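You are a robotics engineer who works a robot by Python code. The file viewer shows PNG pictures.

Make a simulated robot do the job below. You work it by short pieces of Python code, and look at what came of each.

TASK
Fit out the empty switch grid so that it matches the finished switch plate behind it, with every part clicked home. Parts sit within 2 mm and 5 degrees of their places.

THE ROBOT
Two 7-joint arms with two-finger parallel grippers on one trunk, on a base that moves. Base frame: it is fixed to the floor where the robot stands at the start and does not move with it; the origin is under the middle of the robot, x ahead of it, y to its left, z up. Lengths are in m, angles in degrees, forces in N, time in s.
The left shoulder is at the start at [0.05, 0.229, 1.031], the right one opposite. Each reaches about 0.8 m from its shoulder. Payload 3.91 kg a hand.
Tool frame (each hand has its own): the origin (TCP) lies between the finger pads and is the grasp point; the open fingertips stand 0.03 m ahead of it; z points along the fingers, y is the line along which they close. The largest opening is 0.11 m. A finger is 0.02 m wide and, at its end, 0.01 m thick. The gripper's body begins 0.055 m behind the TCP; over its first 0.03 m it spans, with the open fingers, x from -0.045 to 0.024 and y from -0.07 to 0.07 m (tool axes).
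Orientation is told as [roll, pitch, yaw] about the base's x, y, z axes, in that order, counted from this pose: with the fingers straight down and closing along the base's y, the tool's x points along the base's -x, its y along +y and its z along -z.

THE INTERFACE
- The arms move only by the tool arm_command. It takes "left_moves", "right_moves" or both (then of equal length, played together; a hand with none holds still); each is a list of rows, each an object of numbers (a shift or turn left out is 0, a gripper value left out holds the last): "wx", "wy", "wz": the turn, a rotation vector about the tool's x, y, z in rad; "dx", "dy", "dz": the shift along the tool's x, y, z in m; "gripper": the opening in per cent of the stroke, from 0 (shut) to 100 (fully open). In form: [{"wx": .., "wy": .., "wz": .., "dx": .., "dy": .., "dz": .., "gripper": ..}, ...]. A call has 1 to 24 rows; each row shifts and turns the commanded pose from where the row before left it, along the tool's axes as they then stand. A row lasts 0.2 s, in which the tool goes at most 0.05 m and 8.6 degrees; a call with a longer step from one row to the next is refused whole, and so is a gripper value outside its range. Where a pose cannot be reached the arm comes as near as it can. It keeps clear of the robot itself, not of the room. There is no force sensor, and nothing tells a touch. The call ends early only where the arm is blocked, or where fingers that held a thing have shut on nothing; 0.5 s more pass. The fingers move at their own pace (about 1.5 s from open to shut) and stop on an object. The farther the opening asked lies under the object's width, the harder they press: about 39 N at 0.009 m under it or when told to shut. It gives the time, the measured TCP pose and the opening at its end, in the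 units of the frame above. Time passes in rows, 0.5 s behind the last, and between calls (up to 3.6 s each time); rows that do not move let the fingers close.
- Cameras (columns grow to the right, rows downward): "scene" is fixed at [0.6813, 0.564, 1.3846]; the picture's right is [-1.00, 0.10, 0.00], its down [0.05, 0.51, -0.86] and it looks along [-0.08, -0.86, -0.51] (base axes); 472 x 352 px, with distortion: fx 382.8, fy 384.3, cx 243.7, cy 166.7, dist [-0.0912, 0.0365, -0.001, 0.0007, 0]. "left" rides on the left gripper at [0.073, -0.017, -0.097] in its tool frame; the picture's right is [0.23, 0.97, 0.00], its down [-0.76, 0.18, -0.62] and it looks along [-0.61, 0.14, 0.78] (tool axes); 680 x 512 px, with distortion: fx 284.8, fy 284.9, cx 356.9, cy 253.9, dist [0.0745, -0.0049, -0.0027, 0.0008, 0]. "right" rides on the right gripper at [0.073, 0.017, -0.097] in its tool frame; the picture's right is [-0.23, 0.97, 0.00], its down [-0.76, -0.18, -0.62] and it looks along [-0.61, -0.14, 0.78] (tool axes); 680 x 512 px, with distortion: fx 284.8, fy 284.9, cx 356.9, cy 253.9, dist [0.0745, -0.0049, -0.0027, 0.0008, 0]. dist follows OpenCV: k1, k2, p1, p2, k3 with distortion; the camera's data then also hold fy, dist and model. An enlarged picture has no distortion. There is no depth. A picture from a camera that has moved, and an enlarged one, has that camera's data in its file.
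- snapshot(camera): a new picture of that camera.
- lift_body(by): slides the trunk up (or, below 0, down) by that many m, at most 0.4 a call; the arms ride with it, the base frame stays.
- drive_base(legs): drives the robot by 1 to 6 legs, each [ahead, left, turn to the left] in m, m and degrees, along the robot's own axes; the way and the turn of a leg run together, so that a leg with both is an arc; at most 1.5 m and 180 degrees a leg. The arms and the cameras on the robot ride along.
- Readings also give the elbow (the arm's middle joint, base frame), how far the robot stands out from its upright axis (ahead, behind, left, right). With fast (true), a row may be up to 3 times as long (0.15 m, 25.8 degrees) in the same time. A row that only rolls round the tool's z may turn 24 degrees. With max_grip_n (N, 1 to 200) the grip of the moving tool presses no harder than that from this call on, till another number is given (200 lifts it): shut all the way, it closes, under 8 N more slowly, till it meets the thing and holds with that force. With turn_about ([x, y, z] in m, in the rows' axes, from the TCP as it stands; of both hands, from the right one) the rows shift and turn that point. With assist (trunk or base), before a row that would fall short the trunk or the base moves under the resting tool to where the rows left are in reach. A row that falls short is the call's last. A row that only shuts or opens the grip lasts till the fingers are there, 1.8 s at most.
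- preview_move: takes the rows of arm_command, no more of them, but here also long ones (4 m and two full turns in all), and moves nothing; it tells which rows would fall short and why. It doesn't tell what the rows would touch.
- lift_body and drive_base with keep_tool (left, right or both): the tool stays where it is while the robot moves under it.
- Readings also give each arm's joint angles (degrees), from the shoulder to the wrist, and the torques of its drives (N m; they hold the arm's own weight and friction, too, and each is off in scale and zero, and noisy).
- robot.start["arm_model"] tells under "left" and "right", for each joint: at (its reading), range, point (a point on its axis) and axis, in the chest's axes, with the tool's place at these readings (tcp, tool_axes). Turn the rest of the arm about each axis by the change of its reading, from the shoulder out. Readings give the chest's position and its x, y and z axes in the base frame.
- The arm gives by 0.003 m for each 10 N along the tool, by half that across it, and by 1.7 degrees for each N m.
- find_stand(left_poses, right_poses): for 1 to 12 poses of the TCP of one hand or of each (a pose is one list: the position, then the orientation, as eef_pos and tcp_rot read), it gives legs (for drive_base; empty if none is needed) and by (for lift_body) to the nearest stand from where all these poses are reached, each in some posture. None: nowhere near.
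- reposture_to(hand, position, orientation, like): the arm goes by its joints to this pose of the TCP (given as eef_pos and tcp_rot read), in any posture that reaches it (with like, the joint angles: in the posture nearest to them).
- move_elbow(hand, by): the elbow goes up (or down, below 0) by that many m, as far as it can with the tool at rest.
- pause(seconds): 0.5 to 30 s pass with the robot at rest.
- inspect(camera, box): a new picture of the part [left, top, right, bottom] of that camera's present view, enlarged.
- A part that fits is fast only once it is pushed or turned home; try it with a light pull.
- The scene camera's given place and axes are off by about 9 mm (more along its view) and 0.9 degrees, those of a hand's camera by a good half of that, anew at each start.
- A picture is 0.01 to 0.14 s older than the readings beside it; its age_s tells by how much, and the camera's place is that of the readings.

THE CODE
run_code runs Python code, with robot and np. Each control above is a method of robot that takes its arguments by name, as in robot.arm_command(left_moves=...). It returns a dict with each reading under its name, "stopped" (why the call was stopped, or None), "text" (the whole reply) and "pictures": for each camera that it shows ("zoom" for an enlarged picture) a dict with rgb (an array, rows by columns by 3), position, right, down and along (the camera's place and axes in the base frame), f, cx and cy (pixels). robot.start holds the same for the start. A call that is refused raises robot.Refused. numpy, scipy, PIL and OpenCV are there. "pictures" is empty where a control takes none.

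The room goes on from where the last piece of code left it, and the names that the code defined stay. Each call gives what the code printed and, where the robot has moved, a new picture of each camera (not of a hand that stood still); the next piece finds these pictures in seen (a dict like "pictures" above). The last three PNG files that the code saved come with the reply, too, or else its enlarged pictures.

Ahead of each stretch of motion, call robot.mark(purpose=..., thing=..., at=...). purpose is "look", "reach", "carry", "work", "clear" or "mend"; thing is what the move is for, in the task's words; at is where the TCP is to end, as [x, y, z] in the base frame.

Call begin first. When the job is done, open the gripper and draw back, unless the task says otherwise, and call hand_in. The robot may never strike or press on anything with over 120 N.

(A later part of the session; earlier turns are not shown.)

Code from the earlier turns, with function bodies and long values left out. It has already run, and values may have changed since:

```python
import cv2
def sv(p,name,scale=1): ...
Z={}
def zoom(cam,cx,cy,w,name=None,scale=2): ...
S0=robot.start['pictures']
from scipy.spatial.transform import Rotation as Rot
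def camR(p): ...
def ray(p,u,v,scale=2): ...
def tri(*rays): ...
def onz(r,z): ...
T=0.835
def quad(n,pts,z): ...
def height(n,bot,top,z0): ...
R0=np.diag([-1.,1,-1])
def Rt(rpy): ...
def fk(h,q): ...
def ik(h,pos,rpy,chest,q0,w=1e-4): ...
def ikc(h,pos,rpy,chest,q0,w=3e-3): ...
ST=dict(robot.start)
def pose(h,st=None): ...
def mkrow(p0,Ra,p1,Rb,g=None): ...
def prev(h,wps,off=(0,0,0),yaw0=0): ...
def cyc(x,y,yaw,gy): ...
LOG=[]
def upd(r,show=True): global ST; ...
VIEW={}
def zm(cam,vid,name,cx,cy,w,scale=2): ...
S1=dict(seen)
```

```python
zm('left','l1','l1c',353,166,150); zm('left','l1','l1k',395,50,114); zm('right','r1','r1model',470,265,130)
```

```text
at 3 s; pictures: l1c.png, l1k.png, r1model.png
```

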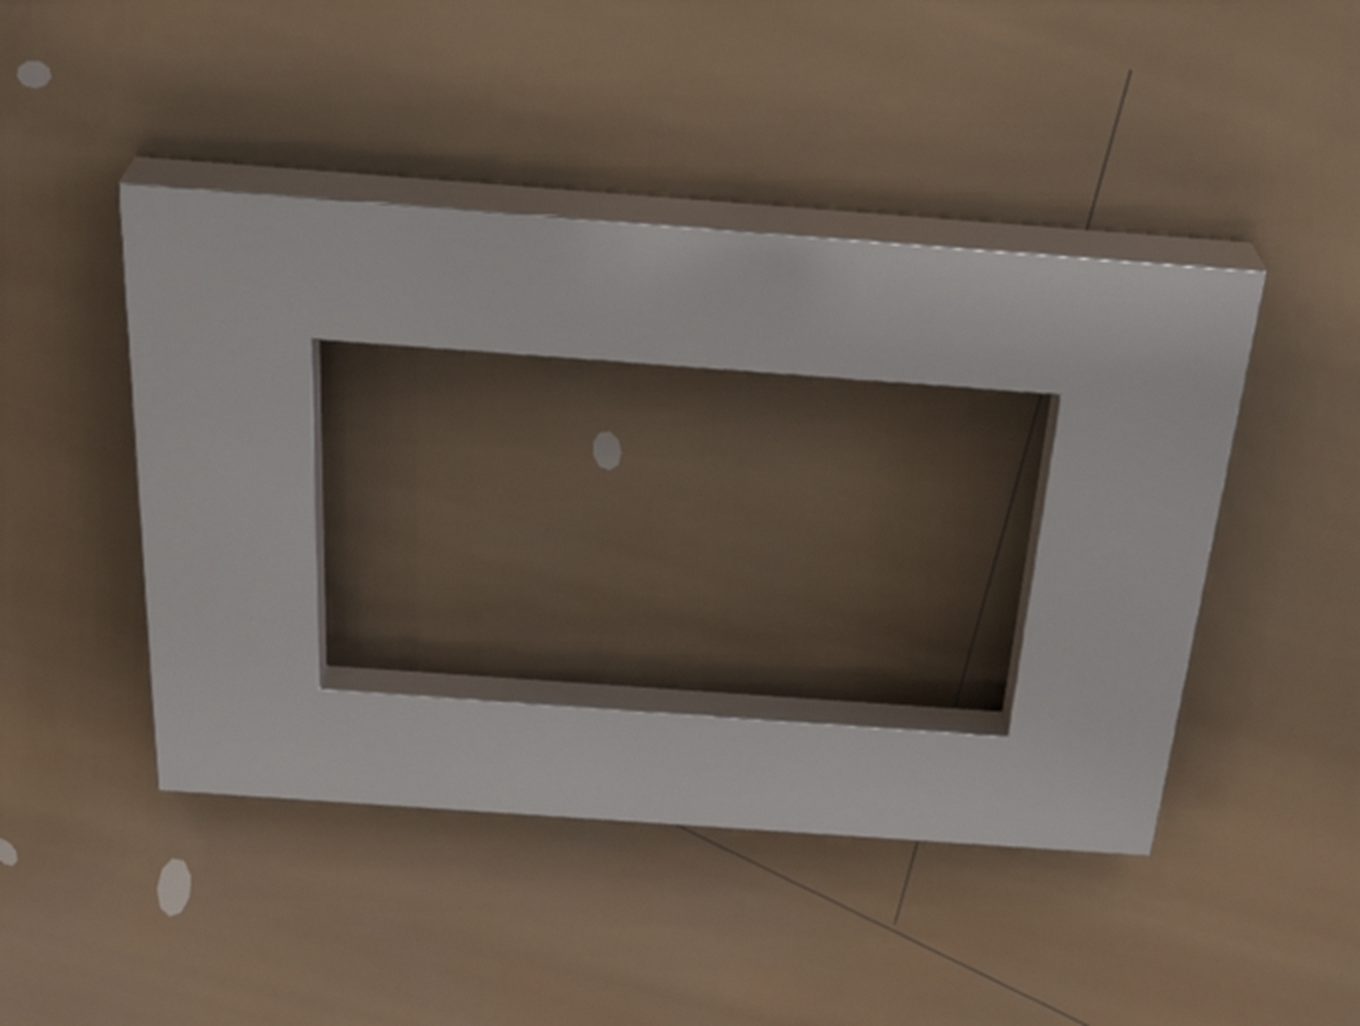

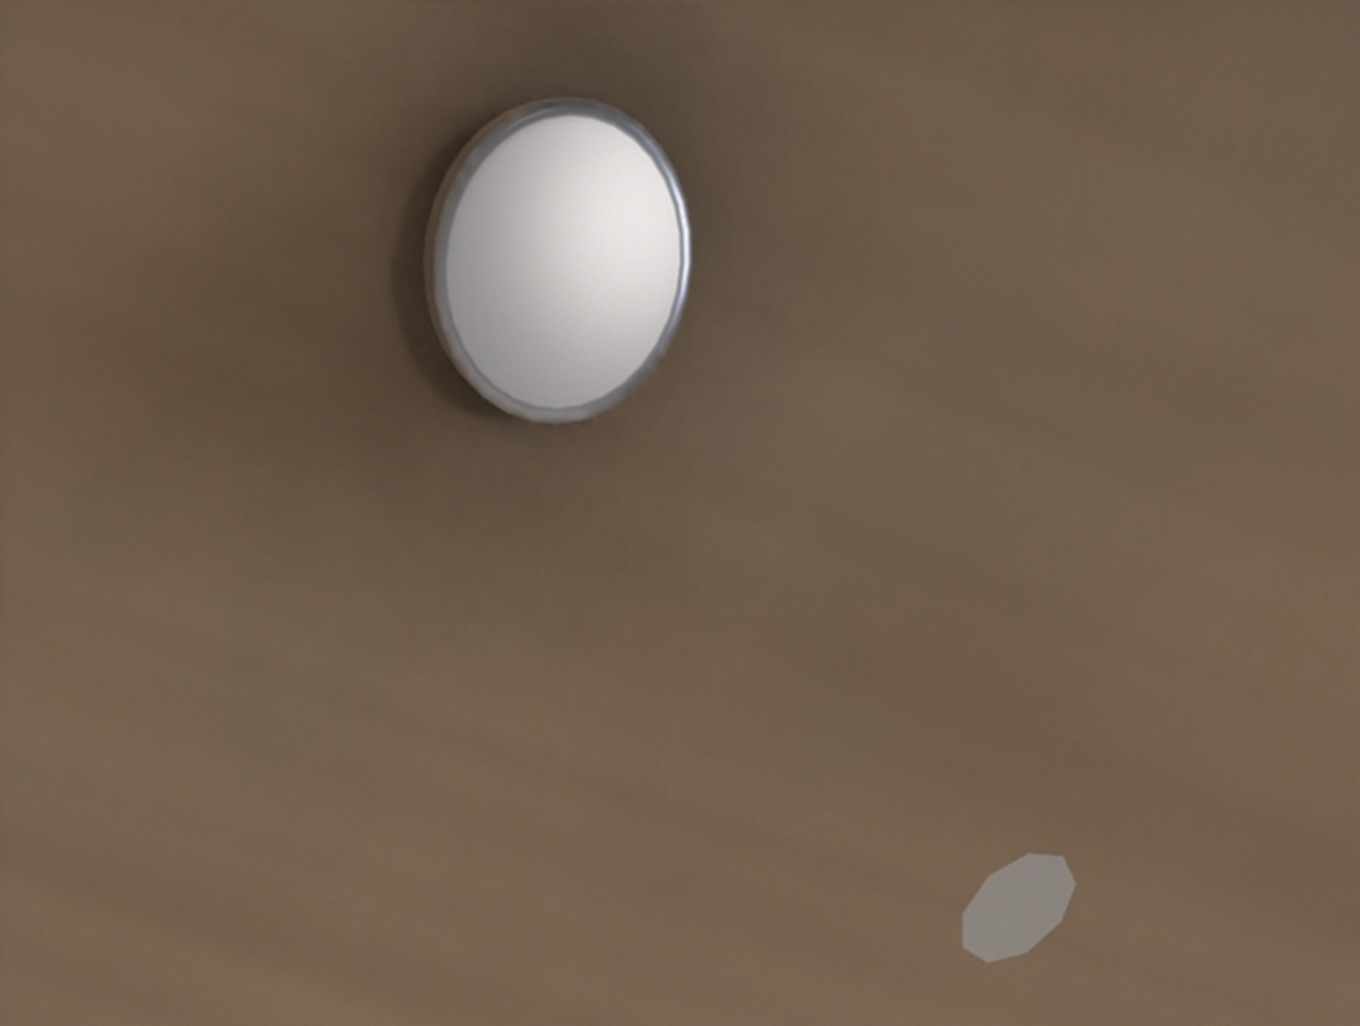

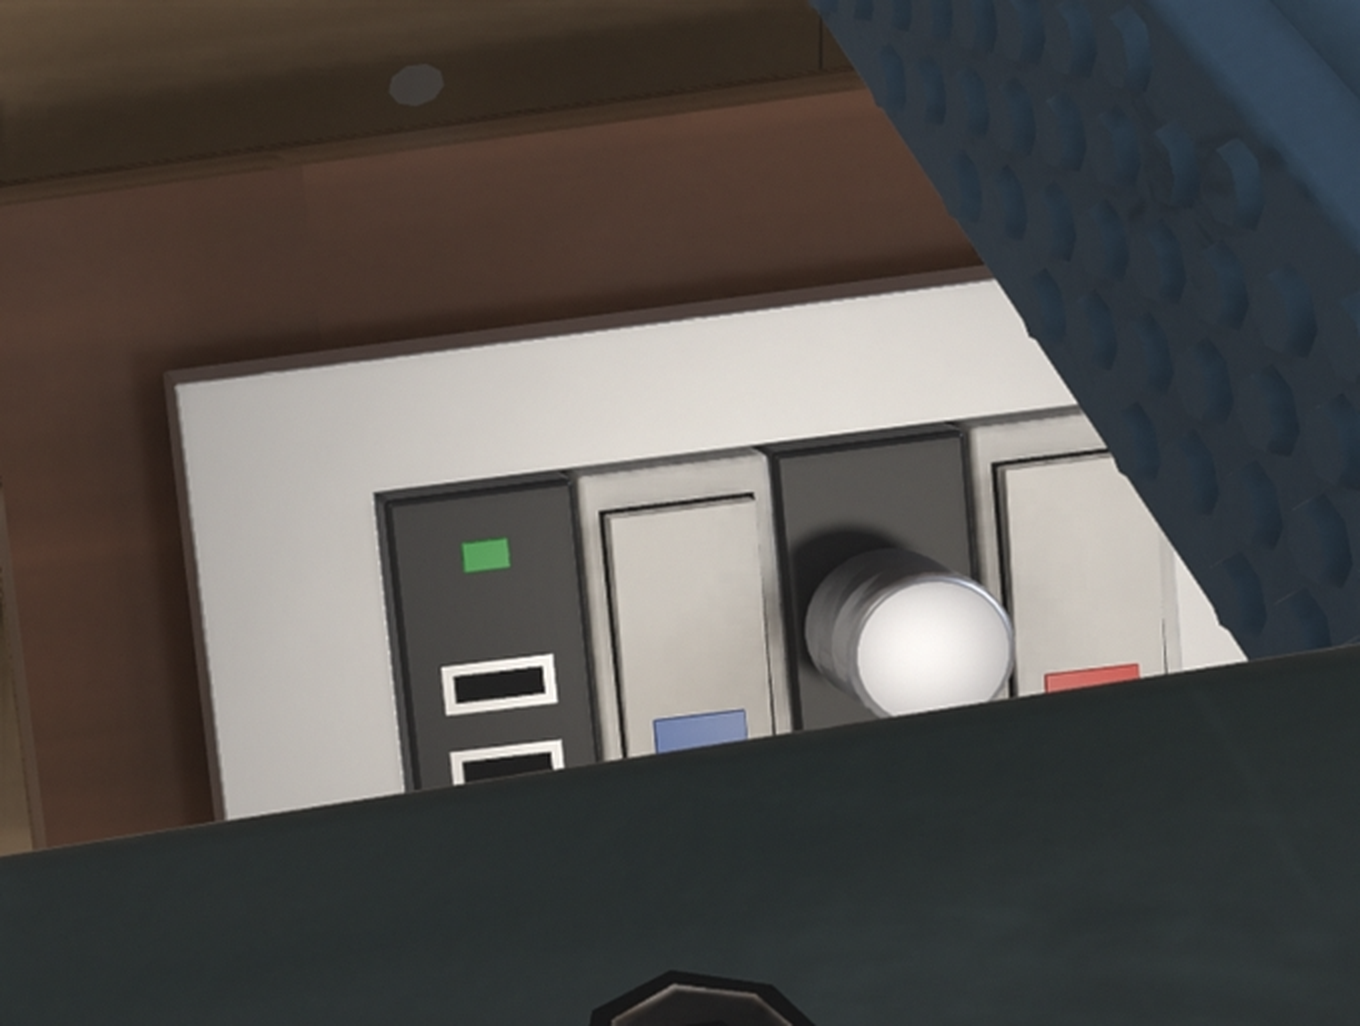

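```python
zm('left','l1','l1f1',222,190,114); zm('left','l1','l1f2',470,240,114)
PAR={};PRI={}
def par(n,v,s):
    v=np.array(v,float); PAR[n]=v.copy(); PRI[n]=(v.copy(),np.ones(len(v))*np.array(s,float))
D=np.radians
def Rz(a): c,s=np.cos(a),np.sin(a); return np.array([[c,-s,0],[s,c,0],[0,0,1]])
def rv(w): return cv2.Rodrigues(np.asarray(w,float))[0]
def orth(M): u,s,vt=np.linalg.svd(M); return u@vt
MN={'left':(np.array([0.073,-0.017,-0.097]),orth(np.array([[0.2275,-0.7614,-0.6071],[0.9738,0.1775,0.142],[0,-0.6235,0.7818]]))),
    'right':(np.array([0.073,0.017,-0.097]),orth(np.array([[-0.2275,-0.7614,-0.6071],[0.9738,-0.1775,-0.142],[0,-0.6235,0.7818]])))}
for h in MN: par('m_'+h,np.zeros(6),[.004]*3+[D(.5)]*3)
par('v_scene',np.zeros(6),[.01]*3+[D(1)]*3)
VP={}
def vinit(name):
    vid,cam,st=VIEW[name]
    if cam!='scene' and vid not in VP:
        p,R=pose(cam,st); R2=camR(Z[name])@MN[cam][1].T
        Rm=orth(R+R2); p2=Z[name]['position']-Rm@MN[cam][0]
        VP[vid]=((p+p2)/2,Rm); par('v_'+vid,np.zeros(6),[.0006]*3+[D(.1)]*3)
def toolpose(vid,P=None):
    P=P or PAR; v=P['v_'+vid]; return VP[vid][0]+v[:3],rv(v[3:])@VP[vid][1]
SCR=camR(S0['scene'])
def campose(name,P=None):
    P=P or PAR; vid,cam,_=VIEW[name]
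    if cam=='scene': v=P['v_scene']; return S0['scene']['position']+v[:3],rv(v[3:])@SCR
    p,R=toolpose(vid,P); m=P['m_'+cam]; return p+R@(MN[cam][0]+m[:3]),R@rv(m[3:])@MN[cam][1]
def proj(name,X,P=None):
    o,R=campose(name,P); c=(np.atleast_2d(X)-o)@R; z=Z[name]
    return (c[:,:2]/c[:,2:]*z['f']+[z['cx'],z['cy']]+0.5)*2-0.5
def cray(name,u,v):
    o,R=campose(name); z=Z[name]; d=R@np.array([((u+.5)/2-.5-z['cx'])/z['f'],((v+.5)/2-.5-z['cy'])/z['f'],1]); return o,d/np.linalg.norm(d)
class Rec(dict):
    def __init__(s,d): super().__init__(d); s.used=set()
    def __getitem__(s,k): s.used.add(k); return super().__getitem__(k)
OBS={}
def addres(key,f):
    rc=Rec(PAR); f(rc); OBS[key]=(f,sorted(rc.used))
def obs(name,tag,fn,uv,sig=1.0):
    vinit(name); uv=np.array([q if q is not None else (np.nan,np.nan) for q in uv],float); ok=~np.isnan(uv[:,0])
    addres((name,tag),lambda P:((proj(name,fn(P)[ok],P)-uv[ok])/sig).ravel())
def solve(it=8,free=None,verbose=True):
    names=[n for n in PAR if free is None or n in free]; idx={};k=0
    for n in names: idx[n]=k;k+=len(PAR[n])
    sg=np.concatenate([PRI[n][1] for n in names])
    for _ in range(it):
        Hh=np.eye(k); g=np.concatenate([(PAR[n]-PRI[n][0])/PRI[n][1] for n in names])
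        for key,(f,used) in OBS.items():
            us=[n for n in used if n in idx]
            if not us: continue
            r=f(PAR); cols=[];J=[]
            for n in us:
                for i in range(len(PAR[n])):
                    PAR[n][i]+=1e-7; J.append((f(PAR)-r)/1e-7*PRI[n][1][i]); PAR[n][i]-=1e-7; cols.append(idx[n]+i)
            J=np.array(J).T; w=1/np.maximum(1,np.abs(r)/2)
            Hh[np.ix_(cols,cols)]+=J.T@(J*w[:,None]); g[cols]+=J.T@(r*w)
        dx=-np.linalg.solve(Hh,g)*sg
        for n in names: PAR[n]+=dx[idx[n]:idx[n]+len(PAR[n])]
    sd=np.sqrt(np.diag(np.linalg.inv(Hh)))*sg
    global SD; SD={n:sd[idx[n]:idx[n]+len(PAR[n])] for n in names}
    if verbose:
        print('bad:',[(k,round(float(np.sqrt(np.mean(f(PAR)**2))),1)) for k,(f,_) in OBS.items() if np.sqrt(np.mean(f(PAR)**2))>1.3])
def show(*ns):
    for n in ns: print(n,(PAR[n]*1000).round(2),'+-',(SD[n]*1000).round(2) if n in SD else '')
SG=np.array([[-1,-1],[-1,1],[1,1],[1,-1.]])   # corner order
def rect(hx,hy,z,cx=0,cy=0): return np.c_[SG*[hx,hy]+[cx,cy],np.full(4,z)]
par('T',[T],.02); par('grid',[.72,-.23,.876,D(-3.7)],[.03,.03,.03,.1]); par('gd',[.0395,.070,.0224,.0111,.0254,.004],.003)
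def G(P,X): g=P['grid']; return np.asarray(X)@Rz(g[3]).T+g[:3]
g_out=lambda P:G(P,rect(P['gd'][0],P['gd'][1],0))
g_bot=lambda P:G(P,rect(P['gd'][0],P['gd'][1],-P['gd'][5]))
g_slot=lambda i:(lambda P:G(P,rect(P['gd'][2],P['gd'][3],0,0,(i-1.5)*P['gd'][4])))
obs('r1g','o',g_out,[(97,341),(1254,122),(1104,781),(117,943)])
for i,q in enumerate([[(261,459),(434,427),(418,777),(259,804)],[(457,423),(635,390),(601,746),(439,774)],[(659,386),(839,352),(788,715),(622,743)],[(863,348),(1046,314),(976,684),(809,712)]]): obs('r1g',i,g_slot(i),q)
obs('grid','o',g_out,[(743,91),(712,548),(206,560),(300,99)]);obs('grid','b',g_bot,[None,(712,569),(208,580),None],1.5)
for i,q in enumerate([[(642,154),(635,220),(374,226),(386,158)],[(634,231),(627,301),(359,307),(371,237)],[(626,312),(619,386),(344,391),(357,318)],[(618,397),(610,475),(329,481),(342,403)]]): obs('grid',i,g_slot(i),q)
obs('l1g','o',g_out,[None,None,(1102,512),(153,220)])
for i,q in enumerate([[None,None,(438,191),(272,139)],[None,None,(619,249),(460,199)],[None,None,(795,305),(641,256)],[None,(946,21),(965,359),(816,312)]]): obs('l1g',i,g_slot(i),q)
par('cov',[.815,0,D(8.6)],[.03,.03,.1]);par('cd',[.044,.0754,.0257,.0507,.0126],.003)
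def onT(n,fn): return lambda P: fn(P)@Rz(P[n][2]).T+[P[n][0],P[n][1],P['T'][0]]
c_out=lambda P:rect(P['cd'][0],P['cd'][1],P['cd'][4]); c_in=lambda P:rect(P['cd'][2],P['cd'][3],P['cd'][4]); c_bot=lambda P:rect(P['cd'][0],P['cd'][1],0)
obs('cover','o',onT('cov',c_out),[(649,39),(713,546),(238,636),(247,103)],1.5);obs('cover','i',onT('cov',c_in),[(575,123),(607,466),(338,517),(333,164)],1.5);obs('cover','b',onT('cov',c_bot),[None,(719,590),(249,682),None],1.5)
obs('l1c','o',onT('cov',c_out),[(120,183),(1266,270),(1150,855),(160,790)],1.5);obs('l1c','i',onT('cov',c_in),[(312,338),(1060,394),(1009,736),(320,688)],1.5);obs('l1c','b',onT('cov',c_bot),[(136,156),(1251,242),None,None],1.5)
def spot(n,**kw):
    for k,q in kw.items():
        vinit(k)
        if n not in PAR: par(n,onz(cray(k,*q),PAR['T'][0])[:2],.05)
        obs(k,n,lambda P:np.array([[*P[n],P['T'][0]]]),[q],1.2)
spot('s1',cover=(691,37),l1c=(34,74));spot('s2',cover=(510,307),l1c=(607,450));spot('s3',cover=(145,161),l1c=(174,887));spot('sa',cover=(814,491),l1c=(1130,70));spot('sb',cover=(134,557),l1c=(895,923))
spot('s4',p1=(105,418),r1m=(984,719));spot('sc',p1=(561,323),r1m=(441,126));spot('s5',p2=(870,329),r1b=(631,197));spot('sd',p2=(438,334),r1b=(780,596));spot('s6',l1g=(732,960),r1model=(416,85));spot('se',l1g=(769,801),r1f=(145,495))
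par('md',[.0247,.0122,.036,.012,.0215,.010],.003)
cap_t=lambda P:rect(P['md'][0],P['md'][1],P['md'][2]); cap_b=lambda P:rect(P['md'][0],P['md'][1],P['md'][2]-P['md'][3]); bod_b=lambda P:rect(P['md'][4],P['md'][5],0)
par('usb',[.645,-.448,D(159.4)],[.03,.03,.1]);par('red',[.738,-.465,D(8)],[.03,.03,.1]);par('dim',[.71,-.564,D(39)],[.03,.03,.1]);par('blue',[.967,-.523,D(118)],[.03,.03,.1])
par('fu',[.013,.002,.0033,.0073,-.016,.0022,.003,.0003],[.003]*7+[.0003]);par('fr',[.02,.009],.003);par('fd',[.018,.0015,.007],.003)
portA=lambda P:rect(P['fu'][2],P['fu'][3],P['md'][2]+P['fu'][7],P['fu'][0]);portB=lambda P:rect(P['fu'][2],P['fu'][3],P['md'][2]+P['fu'][7],P['fu'][1]);green=lambda P:rect(P['fu'][5],P['fu'][6],P['md'][2]+P['fu'][7],P['fu'][4])
rock=lambda P:rect(P['fr'][0],P['fr'][1],P['md'][2]+.0001); bar=lambda P:rect(P['fd'][1],P['fd'][2],P['md'][2]+.0002,P['fd'][0])
obs('r1u','ct',onT('usb',cap_t),[(823,854),(541,806),(497,133),(811,190)],4)
obs('r1u','A',onT('usb',portA),[(752,387),(567,353),(562,253),(750,289)],1.5);obs('r1u','B',onT('usb',portB),[(758,550),(577,518),(572,423),(755,457)],1.5);obs('r1u','g',onT('usb',green),[(712,754),(640,742),(638,689),(710,701)],1.5)
obs('p1','ct',onT('usb',cap_t),[(586,368),(628,316),(858,345),(821,398)],2.5);obs('p1','cb',onT('usb',cap_b),[(587,417),None,None,(819,450)],2.5);obs('p1','bb',onT('usb',bod_b),[(609,521),None,None,(810,549)],2.5)
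obs('p1','A',onT('usb',portA),[(758,379),(783,345),(815,349),(791,384)],2);obs('p1','B',onT('usb',portB),[(702,371),(727,338),(758,342),(733,376)],2);obs('p1','g',onT('usb',green),[(632,351),(641,336),(660,338),(652,353)],2)
obs('r1m','rct',onT('red',cap_t),[(891,402),(1058,332),(1243,669),(1088,730)],3);obs('r1m','rr',onT('red',rock),[(924,430),(1058,375),(1210,647),(1084,696)],1.5);obs('r1m','rbb',onT('red',bod_b),[None,(1111,276),(1261,550),None],3)
obs('p1','rct',onT('red',cap_t),[(372,299),(388,353),(142,376),(128,325)],2.5);obs('p1','rbb',onT('red',bod_b),[None,(382,503),(171,527),None],2.5);obs('p1','rr',onT('red',rock),[None,(361,348),(163,367),(154,326)],1.5)
obs('r1m','dct',onT('dim',cap_t),[(67,471),(124,325),(499,552),(437,687)],3);obs('r1m','db',onT('dim',bar),[(388,633),(431,545),(453,557),(410,647)],1.5);obs('r1m','dbb',onT('dim',bod_b),[None,(270,267),(568,459),None],3);obs('r1m','dcb',onT('dim',cap_b),[None,(166,297),(531,525),None],3)
obs('p1','dct',onT('dim',cap_t),[(445,79),(516,111),(339,177),(269,146)],2.5);obs('p1','db',onT('dim',bar),[(308,138),(355,160),(344,164),(298,143)],2)
obs('r1b','ct',onT('blue',cap_t),[(737,958),(642,893),(814,778),(910,845)],3);obs('r1b','r',onT('blue',rock),[None,(666,892),(806,797),(883,853)],1.5);obs('r1b','bb',onT('blue',bod_b),[None,(692,765),(836,663),(914,719)],3)
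obs('p2','ct',onT('blue',cap_t),[(146,148),None,(333,203),(216,229)],2.5);obs('p2','r',onT('blue',rock),[(163,150),None,(313,196),(219,219)],1.5);obs('p2','bb',onT('blue',bod_b),[None,None,(344,348),(246,372)],2.5)
solve(12); show('T','grid','gd','cov','cd','md','usb','red','dim','blue','fu','fr','fd','m_left','m_right','v_scene')
```

```text
bad: []
T [839.01] +- [4.32]
grid [ 717.37 -222.42  884.53  -70.16] +- [2.75 2.77 4.01 5.11]
gd [38.72 69.56 22.02 11.11 25.24  3.87] +- [0.35 0.62 0.2  0.1  0.23 0.21]
cov [813.7    2.58 150.86] +- [3.1  3.05 5.15]
cd [43.51 75.27 25.39 50.76 12.29] +- [0.4  0.68 0.24 0.46 0.21]
md [24.62 12.23 35.42 11.17 21.44 10.37] +- [0.23 0.14 0.35 0.35 0.24 0.2 ]
usb [ 640.7  -447.95 2744.31] +- [3.1  3.83 5.58]
red [ 733.59 -466.53  133.5 ] +- [3.21 3.96 6.25]
dim [ 705.8  -566.62  669.84] +- [3.46 4.67 6.78]
blue [ 963.67 -529.62 2046.31] +- [4.3  4.65 7.15]
fu [ 13.76   1.84   3.44   7.49 -15.97   2.09   3.07   0.28] +- [0.18 0.13 0.05 0.08 0.2  0.06 0.07 0.16]
fr [19.92  9.93] +- [0.19 0.12]
fd [18.26  1.5   8.02] +- [0.22 0.08 0.14]
m_left [-0.49  4.04  1.32  1.32  3.74 -0.31] +- [2.73 2.87 2.73 2.12 2.4  5.21]
m_right [ 0.6  -2.67 -1.97 -2.81  6.89 -1.68] +- [2.86 3.19 2.74 2.09 2.2  5.2 ]
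v_scene [ 1.38 -6.58 -5.99 -7.67 -6.82  0.95] +- [4.46 6.77 3.2  0.67 0.68 5.1 ]
at 3 s; pictures: l1f1.png, l1f2.png
```

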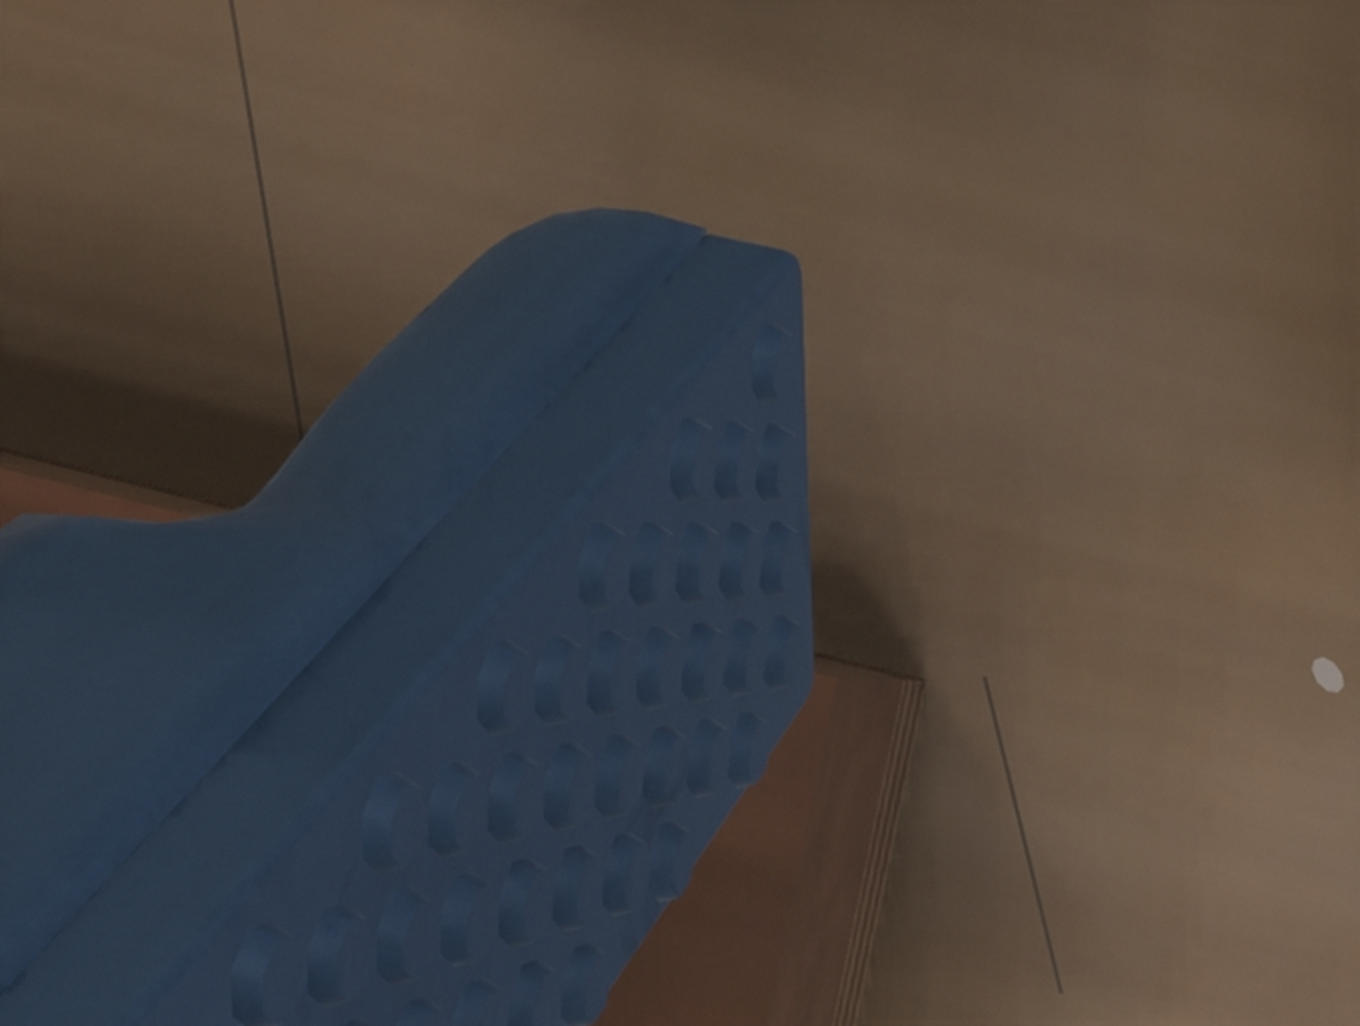

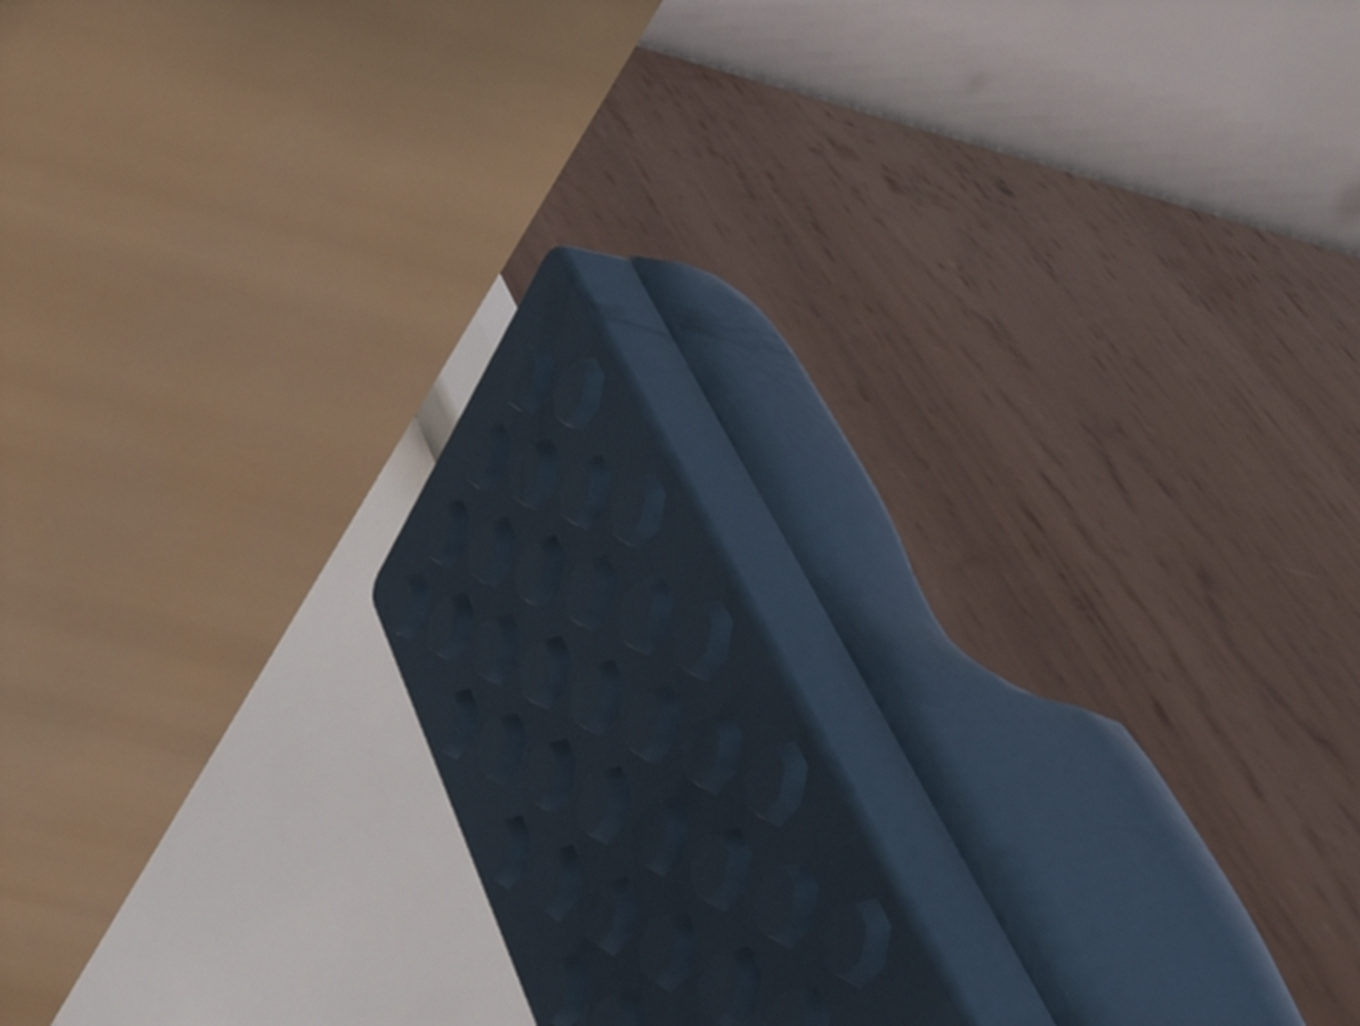

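```python
par('fg',[.01,0,.03],[.001,.0007,.0004])
def inTool(name,fn):
    vid=VIEW[name][0]
    def f(P):
        p,R=toolpose(vid,P); return fn(P)@R.T+p
    return f
def finger(name,s,uv,sig=2.5):
    vinit(name); w=VIEW[name][2][VIEW[name][1]+'_gripper_width']
    obs(name,('f',s),inTool(name,lambda P:np.array([[P['fg'][0],s*(w/2+P['fg'][1]),P['fg'][2]],[-P['fg'][0],s*(w/2+P['fg'][1]),P['fg'][2]]])),uv,sig)
finger('r1b',-1,[(428,92),(559,353)]);finger('r1f',1,[(414,147),(402,568)]);finger('l1f1',-1,[(801,254),(815,690)]);finger('l1f2',1,[(553,243),(370,594)])
par('knob',[.675,0,.016],[.03,.03,.005]); kn=lambda P:np.array([[P['knob'][0],P['knob'][1],P['T'][0]+P['knob'][2]]])
obs('knob','k',kn,[(630,515)],1.5);obs('l0','k',kn,[(234,580)],2);obs('l1k','k',kn,[(564,262)],3)
spot('tc',corner=(692,561),l0=(1256,463))
solve(8); show('T','grid','gd','cov','cd','md','usb','red','dim','blue','knob','fg','m_left','m_right','v_scene')
```

```text
bad: []
T [837.25] +- [1.74]
grid [ 718.42 -223.21  883.11  -68.31] +- [0.95 0.46 1.68 1.34]
gd [38.96 70.01 22.16 11.18 25.4   3.87] +- [0.09 0.15 0.05 0.03 0.06 0.21]
cov [814.89   3.27 152.74] +- [1.09 0.57 1.46]
cd [43.76 75.69 25.54 51.05 12.4 ] +- [0.12 0.19 0.11 0.15 0.18]
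md [24.78 12.31 35.64 11.23 21.58 10.44] +- [0.1  0.1  0.18 0.34 0.15 0.18]
usb [ 641.69 -450.38 2746.31] +- [0.97 0.78 2.61]
red [ 735.21 -468.89  135.64] +- [1.03 0.82 3.83]
dim [ 707.42 -569.69  671.89] +- [1.06 1.06 4.64]
blue [ 966.76 -531.87 2048.25] +- [1.36 1.04 5.18]
knob [673.82   4.35  15.89] +- [0.95 0.58 0.34]
fg [ 9.54 -0.09 30.02] +- [0.11 0.56 0.4 ]
m_left [-1.21  4.64  1.18  1.99  2.81 -2.28] +- [0.79 0.32 1.32 1.6  1.94 1.13]
m_right [ 0.04 -4.4  -3.45 -2.89  7.45 -3.47] +- [0.8  0.39 1.38 1.89 2.12 1.37]
v_scene [ 0.87 -2.86 -4.59 -7.74 -6.62  2.8 ] +- [1.36 1.6  1.61 0.6  0.66 1.29]
at 3 s; pictures: none, as the robot has not moved
```

```python
def rpy(R): return Rot.from_matrix(R@R0.T).as_euler('xyz',degrees=True)
CMD={'right':toolpose('r1'),'left':toolpose('l1')}; GR={'right':100.,'left':100.}
def bez(C,s):
    C=[np.array(c,float) for c in C]
    while len(C)>1: C=[(1-s)*a+s*b for a,b in zip(C[:-1],C[1:])]
    return C[0]
def plan(h,p1,R1,via=(),turn=None,g=None,step=0.035,ang=8.0,rs=(0,1),n=None,gs=(0,0.8)):
    p0,Ra=CMD[h]; C=[p0,*via,p1]
    if turn is None: w=Rot.from_matrix(R1@Ra.T).as_rotvec(); a=0
    else: a=D(turn); w=Rot.from_matrix(R1@(Rz(a)@Ra).T).as_rotvec()
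    def at(s):
        t=np.clip((s-rs[0])/(rs[1]-rs[0]),0,1); return bez(C,s),rv(w*t)@Rz(a*t)@Ra
    ss=np.linspace(0,1,201); Q=[at(s) for s in ss]
    cost=np.r_[0,np.cumsum([max(np.linalg.norm(b[0]-a_[0])/step,np.degrees(Rot.from_matrix(a_[1].T@b[1]).magnitude())/ang,1e-9) for a_,b in zip(Q[:-1],Q[1:])])]
    n=n or int(np.ceil(cost[-1]+1)); v=np.ones(n); 
    if n>2: v[0]=v[-1]=0.5
    u=np.cumsum(v)/v.sum(); rows=[]; p,R=p0,Ra; pts=[]
    for x in u:
        s=np.interp(x*cost[-1],cost,ss); q,Rq=at(s)
        rows.append(mkrow(p,R,q,Rq,None if g is None else GR[h]+(g-GR[h])*np.clip((x-gs[0])/(gs[1]-gs[0]),0,1))); p,R=q,Rq; pts.append(np.r_[q,rpy(Rq)[2]])
    global PTS; PTS=np.array(pts)
    return rows
def run(h,rows,check=True,**kw):
    if check:
        t=robot.preview_move(**{h+'_moves':rows})['text']
        if 'every row is in reach' not in t: raise RuntimeError(t)
    r=upd(robot.arm_command(**{h+'_moves':rows},**kw),False)
    p,R=CMD[h]
    for x in rows:
        p=p+R@np.array([x.get('dx',0),x.get('dy',0),x.get('dz',0)]); R=R@rv([x.get('wx',0),x.get('wy',0),x.get('wz',0)])
        if 'gripper' in x: GR[h]=x['gripper']
    CMD[h]=(p,R)
    print('t',r['time_s'],'stopped',r['stopped'],'cmd',p,rpy(R).round(2),'meas',r[h+'_eef_pos'],r[h+'_tcp_rot'],'w',r[h+'_gripper_width'],'\n  q',r[h+'_joint angles'],'tau',r[h+'_joint torques'],'chest',r['chest position'])
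    return r
def modgrasp(n,dz=0):
    m=PAR[n]; return np.array([m[0],m[1],PAR['T'][0]+PAR['md'][2]+0.03+dz]),Rt([0,0,np.degrees(m[2])-270])
p,R=modgrasp('usb',0.03)
rows=plan('right',p,R,via=[p+[0,0,0.08]],g=62); print(len(rows))
robot.mark(purpose='reach',thing='USB module',at=modgrasp('usb',-0.009)[0].round(4).tolist())
r=run('right',rows); print(r['text'])
```

```text
16
t 6.3 stopped None cmd [ 0.6417 -0.4504  0.9329] [   0.      0.   -112.65] meas [0.6423, -0.4516, 0.9327] [-0.2, 0.0, -112.9] w 0.0694 
  q [37.0, 120.7, -28.8, 135.3, -64.2, 81.3, -41.2] tau [1.76, 7.51, 4.59, -2.28, 0.01, -0.04, 0.0] chest [0.3953, -0.0672, 1.0302]
time_s: 6.3
left_eef_pos: [0.7445, -0.012, 1.1106]
left_tcp_rot: [0.0, 0.0, -0.3]
left_gripper_width: 0.1099
left_joint angles: [115.5, 20.9, -68.7, 96.0, -60.3, 115.2, -93.4]
left_joint torques: [11.2, -0.09, 4.88, -2.74, 0.02, 0.09, 0.09]
left_elbow: [0.7103, 0.2557, 1.1644]
right_eef_pos: [0.6423, -0.4516, 0.9327]
right_tcp_rot: [-0.2, 0.0, -112.9]
right_gripper_width: 0.0694
right_joint angles: [37.0, 120.7, -28.8, 135.3, -64.2, 81.3, -41.2]
right_joint torques: [1.76, 7.51, 4.59, -2.28, 0.01, -0.04, 0.0]
right_elbow: [0.3666, -0.5655, 1.1593]
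right joints allow a turn about the tool's z of: [230.0, -130.0]
trunk travel left (down, up): [-0.251, 0.252]
robot x, y, heading: [0.3953, -0.066, -0.1]
stands out: [0.394, 0.295, 0.388, 0.573]
chest position: [0.3953, -0.0672, 1.0302]
chest axes: [[1.0, -0.006, 0.0], [0.006, 1.0, 0.0], [0.0, 0.0, 1.0]]
at 6 s; pictures: scene, right
```

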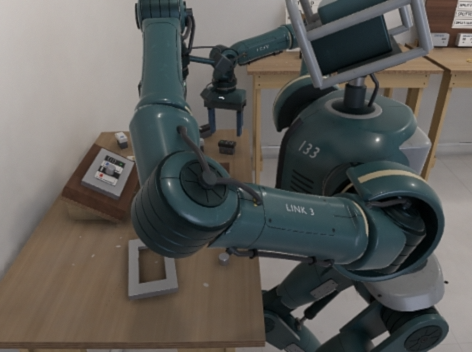

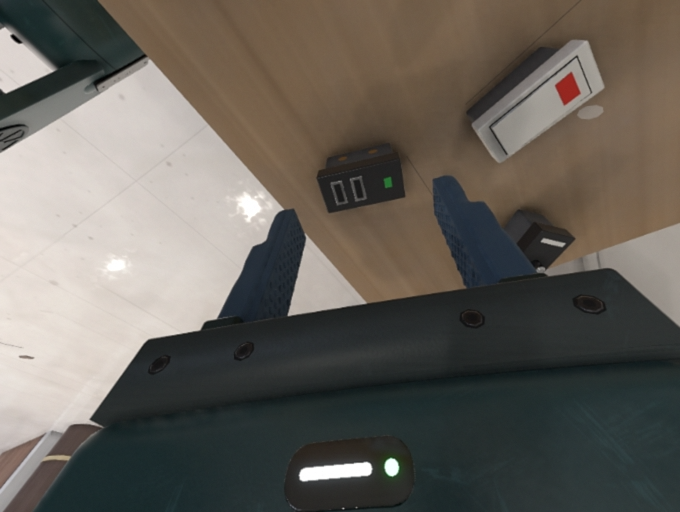

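```python
zm('right','r2','r2u',365,195,180); zm('right','r2','r2r',537,103,180); zm('right','r2','r2d',540,235,114)
for n in ['r2u','r2r','r2d']: vinit(n)
for f in (cap_t,portA,portB,green,bod_b): print(proj('r2u',onT('usb',f)(PAR)).round(0).tolist())
print(proj('r2r',onT('red',rock)(PAR)).round(0).tolist(),proj('r2d',onT('dim',bar)(PAR)).round(0).tolist())
```

```text
[[947.0, 213.0], [988.0, 508.0], [402.0, 630.0], [310.0, 358.0]]
[[505.0, 376.0], [553.0, 547.0], [471.0, 564.0], [419.0, 395.0]]
[[656.0, 343.0], [696.0, 517.0], [613.0, 534.0], [568.0, 362.0]]
[[878.0, 350.0], [890.0, 423.0], [838.0, 434.0], [824.0, 362.0]]
[[866.0, 101.0], [902.0, 325.0], [458.0, 423.0], [395.0, 212.0]]
[[490.0, 861.0], [352.0, 644.0], [972.0, 149.0], [1089.0, 423.0]] [[948.0, 632.0], [706.0, 570.0], [741.0, 528.0], [984.0, 591.0]]
at 6 s; pictures: r2u.png, r2r.png, r2d.png
```

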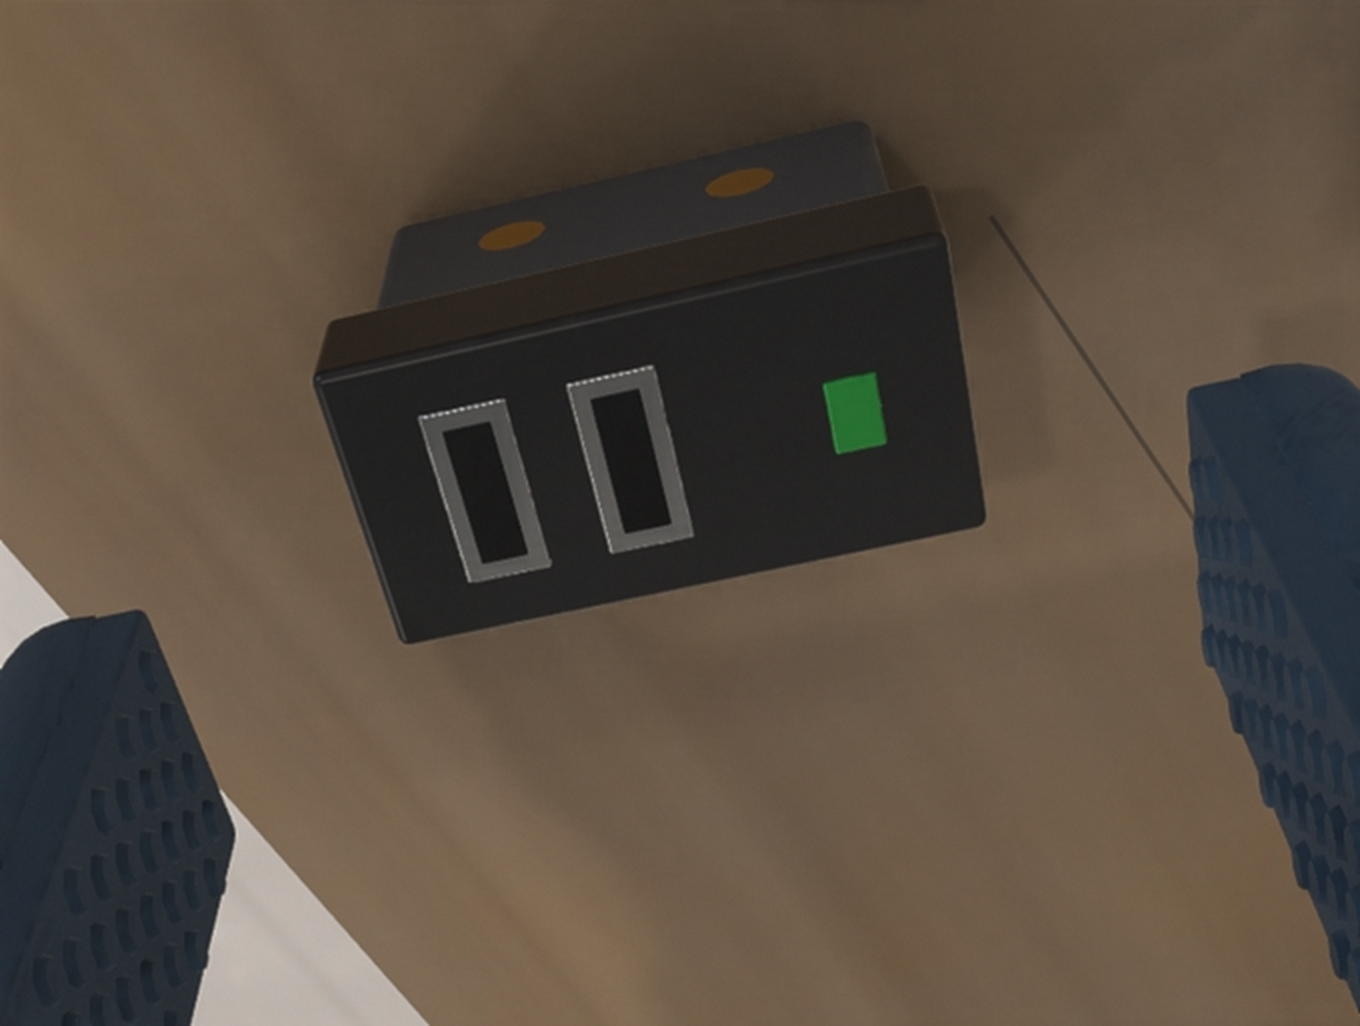

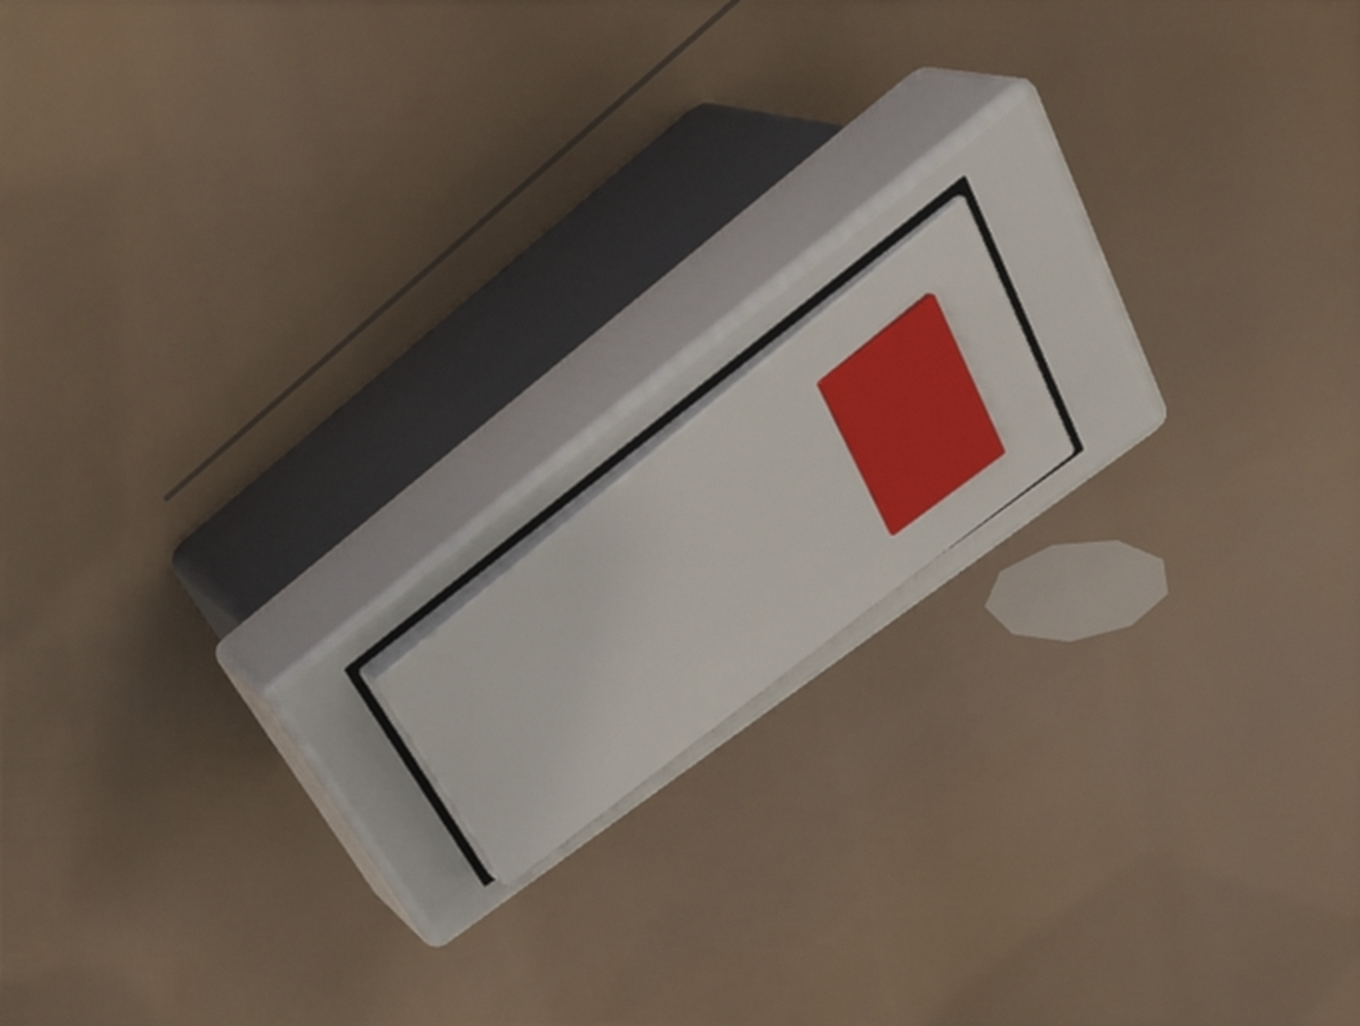

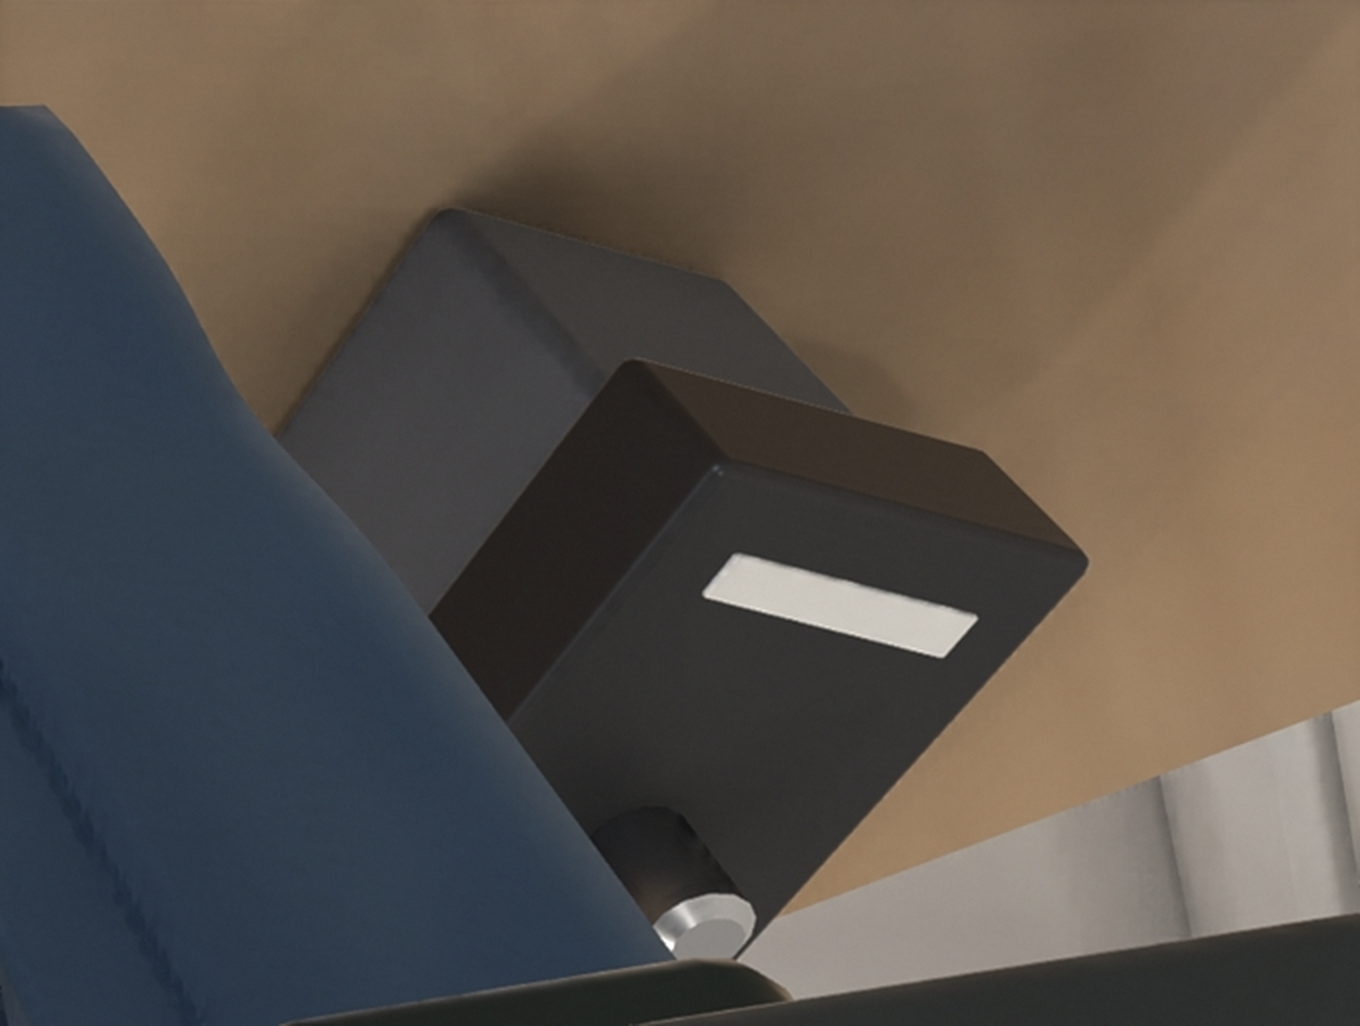

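```python
obs('r2u','ct',onT('usb',cap_t),[(946,231),(987,525),(402,646),(313,379)],3);obs('r2u','cb',onT('usb',cap_b),[(929,183),None,None,(329,320)],3);obs('r2u','bb',onT('usb',bod_b),[(869,118),None,None,(396,229)],3)
obs('r2u','A',onT('usb',portA),[(504,400),(551,566),(470,583),(418,418)],1.5);obs('r2u','B',onT('usb',portB),[(654,367),(693,536),(611,553),(566,386)],1.5);obs('r2u','g',onT('usb',green),[(876,374),(887,444),(837,454),(823,384)],1.5)
finger('r2u',-1,[(143,608),(237,833)]);finger('r2u',1,[(1186,389),None])
obs('r2r','r',onT('red',rock),[(486,886),(345,669),(965,176),(1084,450)],1.5);obs('r2r','ct',onT('red',cap_t),[(434,953),(262,692),(1031,76),(1171,415)],4);obs('r2r','cb',onT('red',cap_b),[None,(213,648),(921,63),None],4);obs('r2r','bb',onT('red',bod_b),[None,(168,558),(700,99),None],4)
obs('r2d','b',onT('dim',bar),[(944,659),(701,596),(736,554),(980,617)],1.5);obs('r2d','ct',onT('dim',cap_t),[None,None,(721,460),(1092,560)],4);obs('r2d','cb',onT('dim',cap_b),[None,None,(630,354),(984,450)],4);obs('r2d','bb',onT('dim',bod_b),[None,None,(444,203),(724,278)],4)
spot('sc',r2u=(992,216));spot('s4',r2r=(1077,591));spot('sf',r2r=(165,499),r1m=(1142,279))
solve(6); show('T','grid','gd','md','usb','red','dim','blue','fg','fu','fr','fd','m_right','v_r1','v_r2')
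p,R=toolpose('r2');print(p,rpy(R), modgrasp('usb')[0],rpy(modgrasp('usb')[1]))
```

```text
bad: [(('r1m', 'sc'), 3.7), (('r2d', 'ct'), 1.4), (('r2u', 'sc'), 403.2)]
T [839.64] +- [0.96]
grid [ 717.54 -223.27  885.46  -67.66] +- [0.44 0.37 0.9  1.16]
gd [38.94 69.96 22.15 11.17 25.38  3.86] +- [0.08 0.12 0.04 0.03 0.05 0.21]
md [24.76 12.26 35.62 11.56 21.61 10.44] +- [0.07 0.06 0.14 0.17 0.1  0.11]
usb [ 641.14 -450.34 2746.23] +- [0.43 0.53 1.9 ]
red [ 734.46 -468.71  138.33] +- [0.46 0.57 2.09]
dim [ 706.8  -569.6   671.48] +- [0.5  0.74 3.32]
blue [ 966.02 -531.63 2048.94] +- [0.75 0.79 5.12]
fg [ 9.7   0.81 30.06] +- [0.06 0.21 0.4 ]
fu [ 14.01   2.05   3.46   7.47 -15.91   2.06   3.04   0.39] +- [0.09 0.08 0.03 0.03 0.09 0.04 0.04 0.13]
fr [20.07 10.06] +- [0.05 0.05]
fd [18.39  1.52  8.11] +- [0.1  0.04 0.05]
m_right [ 1.36 -4.16 -5.34 -2.74  5.99 -3.56] +- [0.37 0.27 0.67 1.4  1.49 1.13]
v_r1 [ 0.56 -0.33 -0.56  0.45  1.05  0.71] +- [0.42 0.42 0.4  1.35 1.49 1.08]
v_r2 [-0.33  0.31 -0.3  -0.51  0.75 -0.45] +- [0.49 0.45 0.41 1.48 1.44 1.12]
[ 0.6422 -0.4511  0.9327] [  -0.2295    0.0685 -112.9056] [ 0.6411 -0.4503  0.9053] [   0.        0.     -112.6527]
at 6 s; pictures: none, as the robot has not moved
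```

```python
del OBS[('r2u','sc')]; spot('sc2',r2u=(992,216),p1=(585,490))
solve(6); show('T','grid','md','usb','m_right')
def corr(h,vid):
    p,R=toolpose(vid); CMD[h]=(p.copy(),R.copy())
print(toolpose('r2')[0]); corr('right','r2')
p,R=modgrasp('usb',-0.009)
rows=plan('right',p,R,step=0.015)+[dict(gripper=34)]
r=run('right',rows)
zm('right','r3','r3u',365,205,180);
```

```text
bad: [(('r2d', 'ct'), 1.4)]
T [839.48] +- [0.96]
grid [ 717.54 -223.29  885.35  -67.67] +- [0.44 0.37 0.9  1.16]
md [24.78 12.26 35.64 11.56 21.64 10.45] +- [0.07 0.06 0.14 0.17 0.1  0.11]
usb [ 641.11 -450.41 2746.07] +- [0.43 0.53 1.9 ]
m_right [ 1.2  -4.09 -5.37 -2.34  6.98 -3.34] +- [0.37 0.27 0.67 1.39 1.49 1.13]
[ 0.6422 -0.4512  0.9327]
t 8.2 stopped None cmd [ 0.6411 -0.4504  0.8961] [   0.      0.   -112.66] meas [0.64, -0.4508, 0.8967] [0.4, -0.2, -112.3] w 0.049 
  q [35.4, 119.5, -34.9, 138.2, -71.1, 75.3, -39.6] tau [2.18, 7.95, 4.58, -1.78, 0.01, -0.01, 0.0] chest [0.3953, -0.0672, 1.0302]
at 8 s; pictures: scene, right, r3u.png
```

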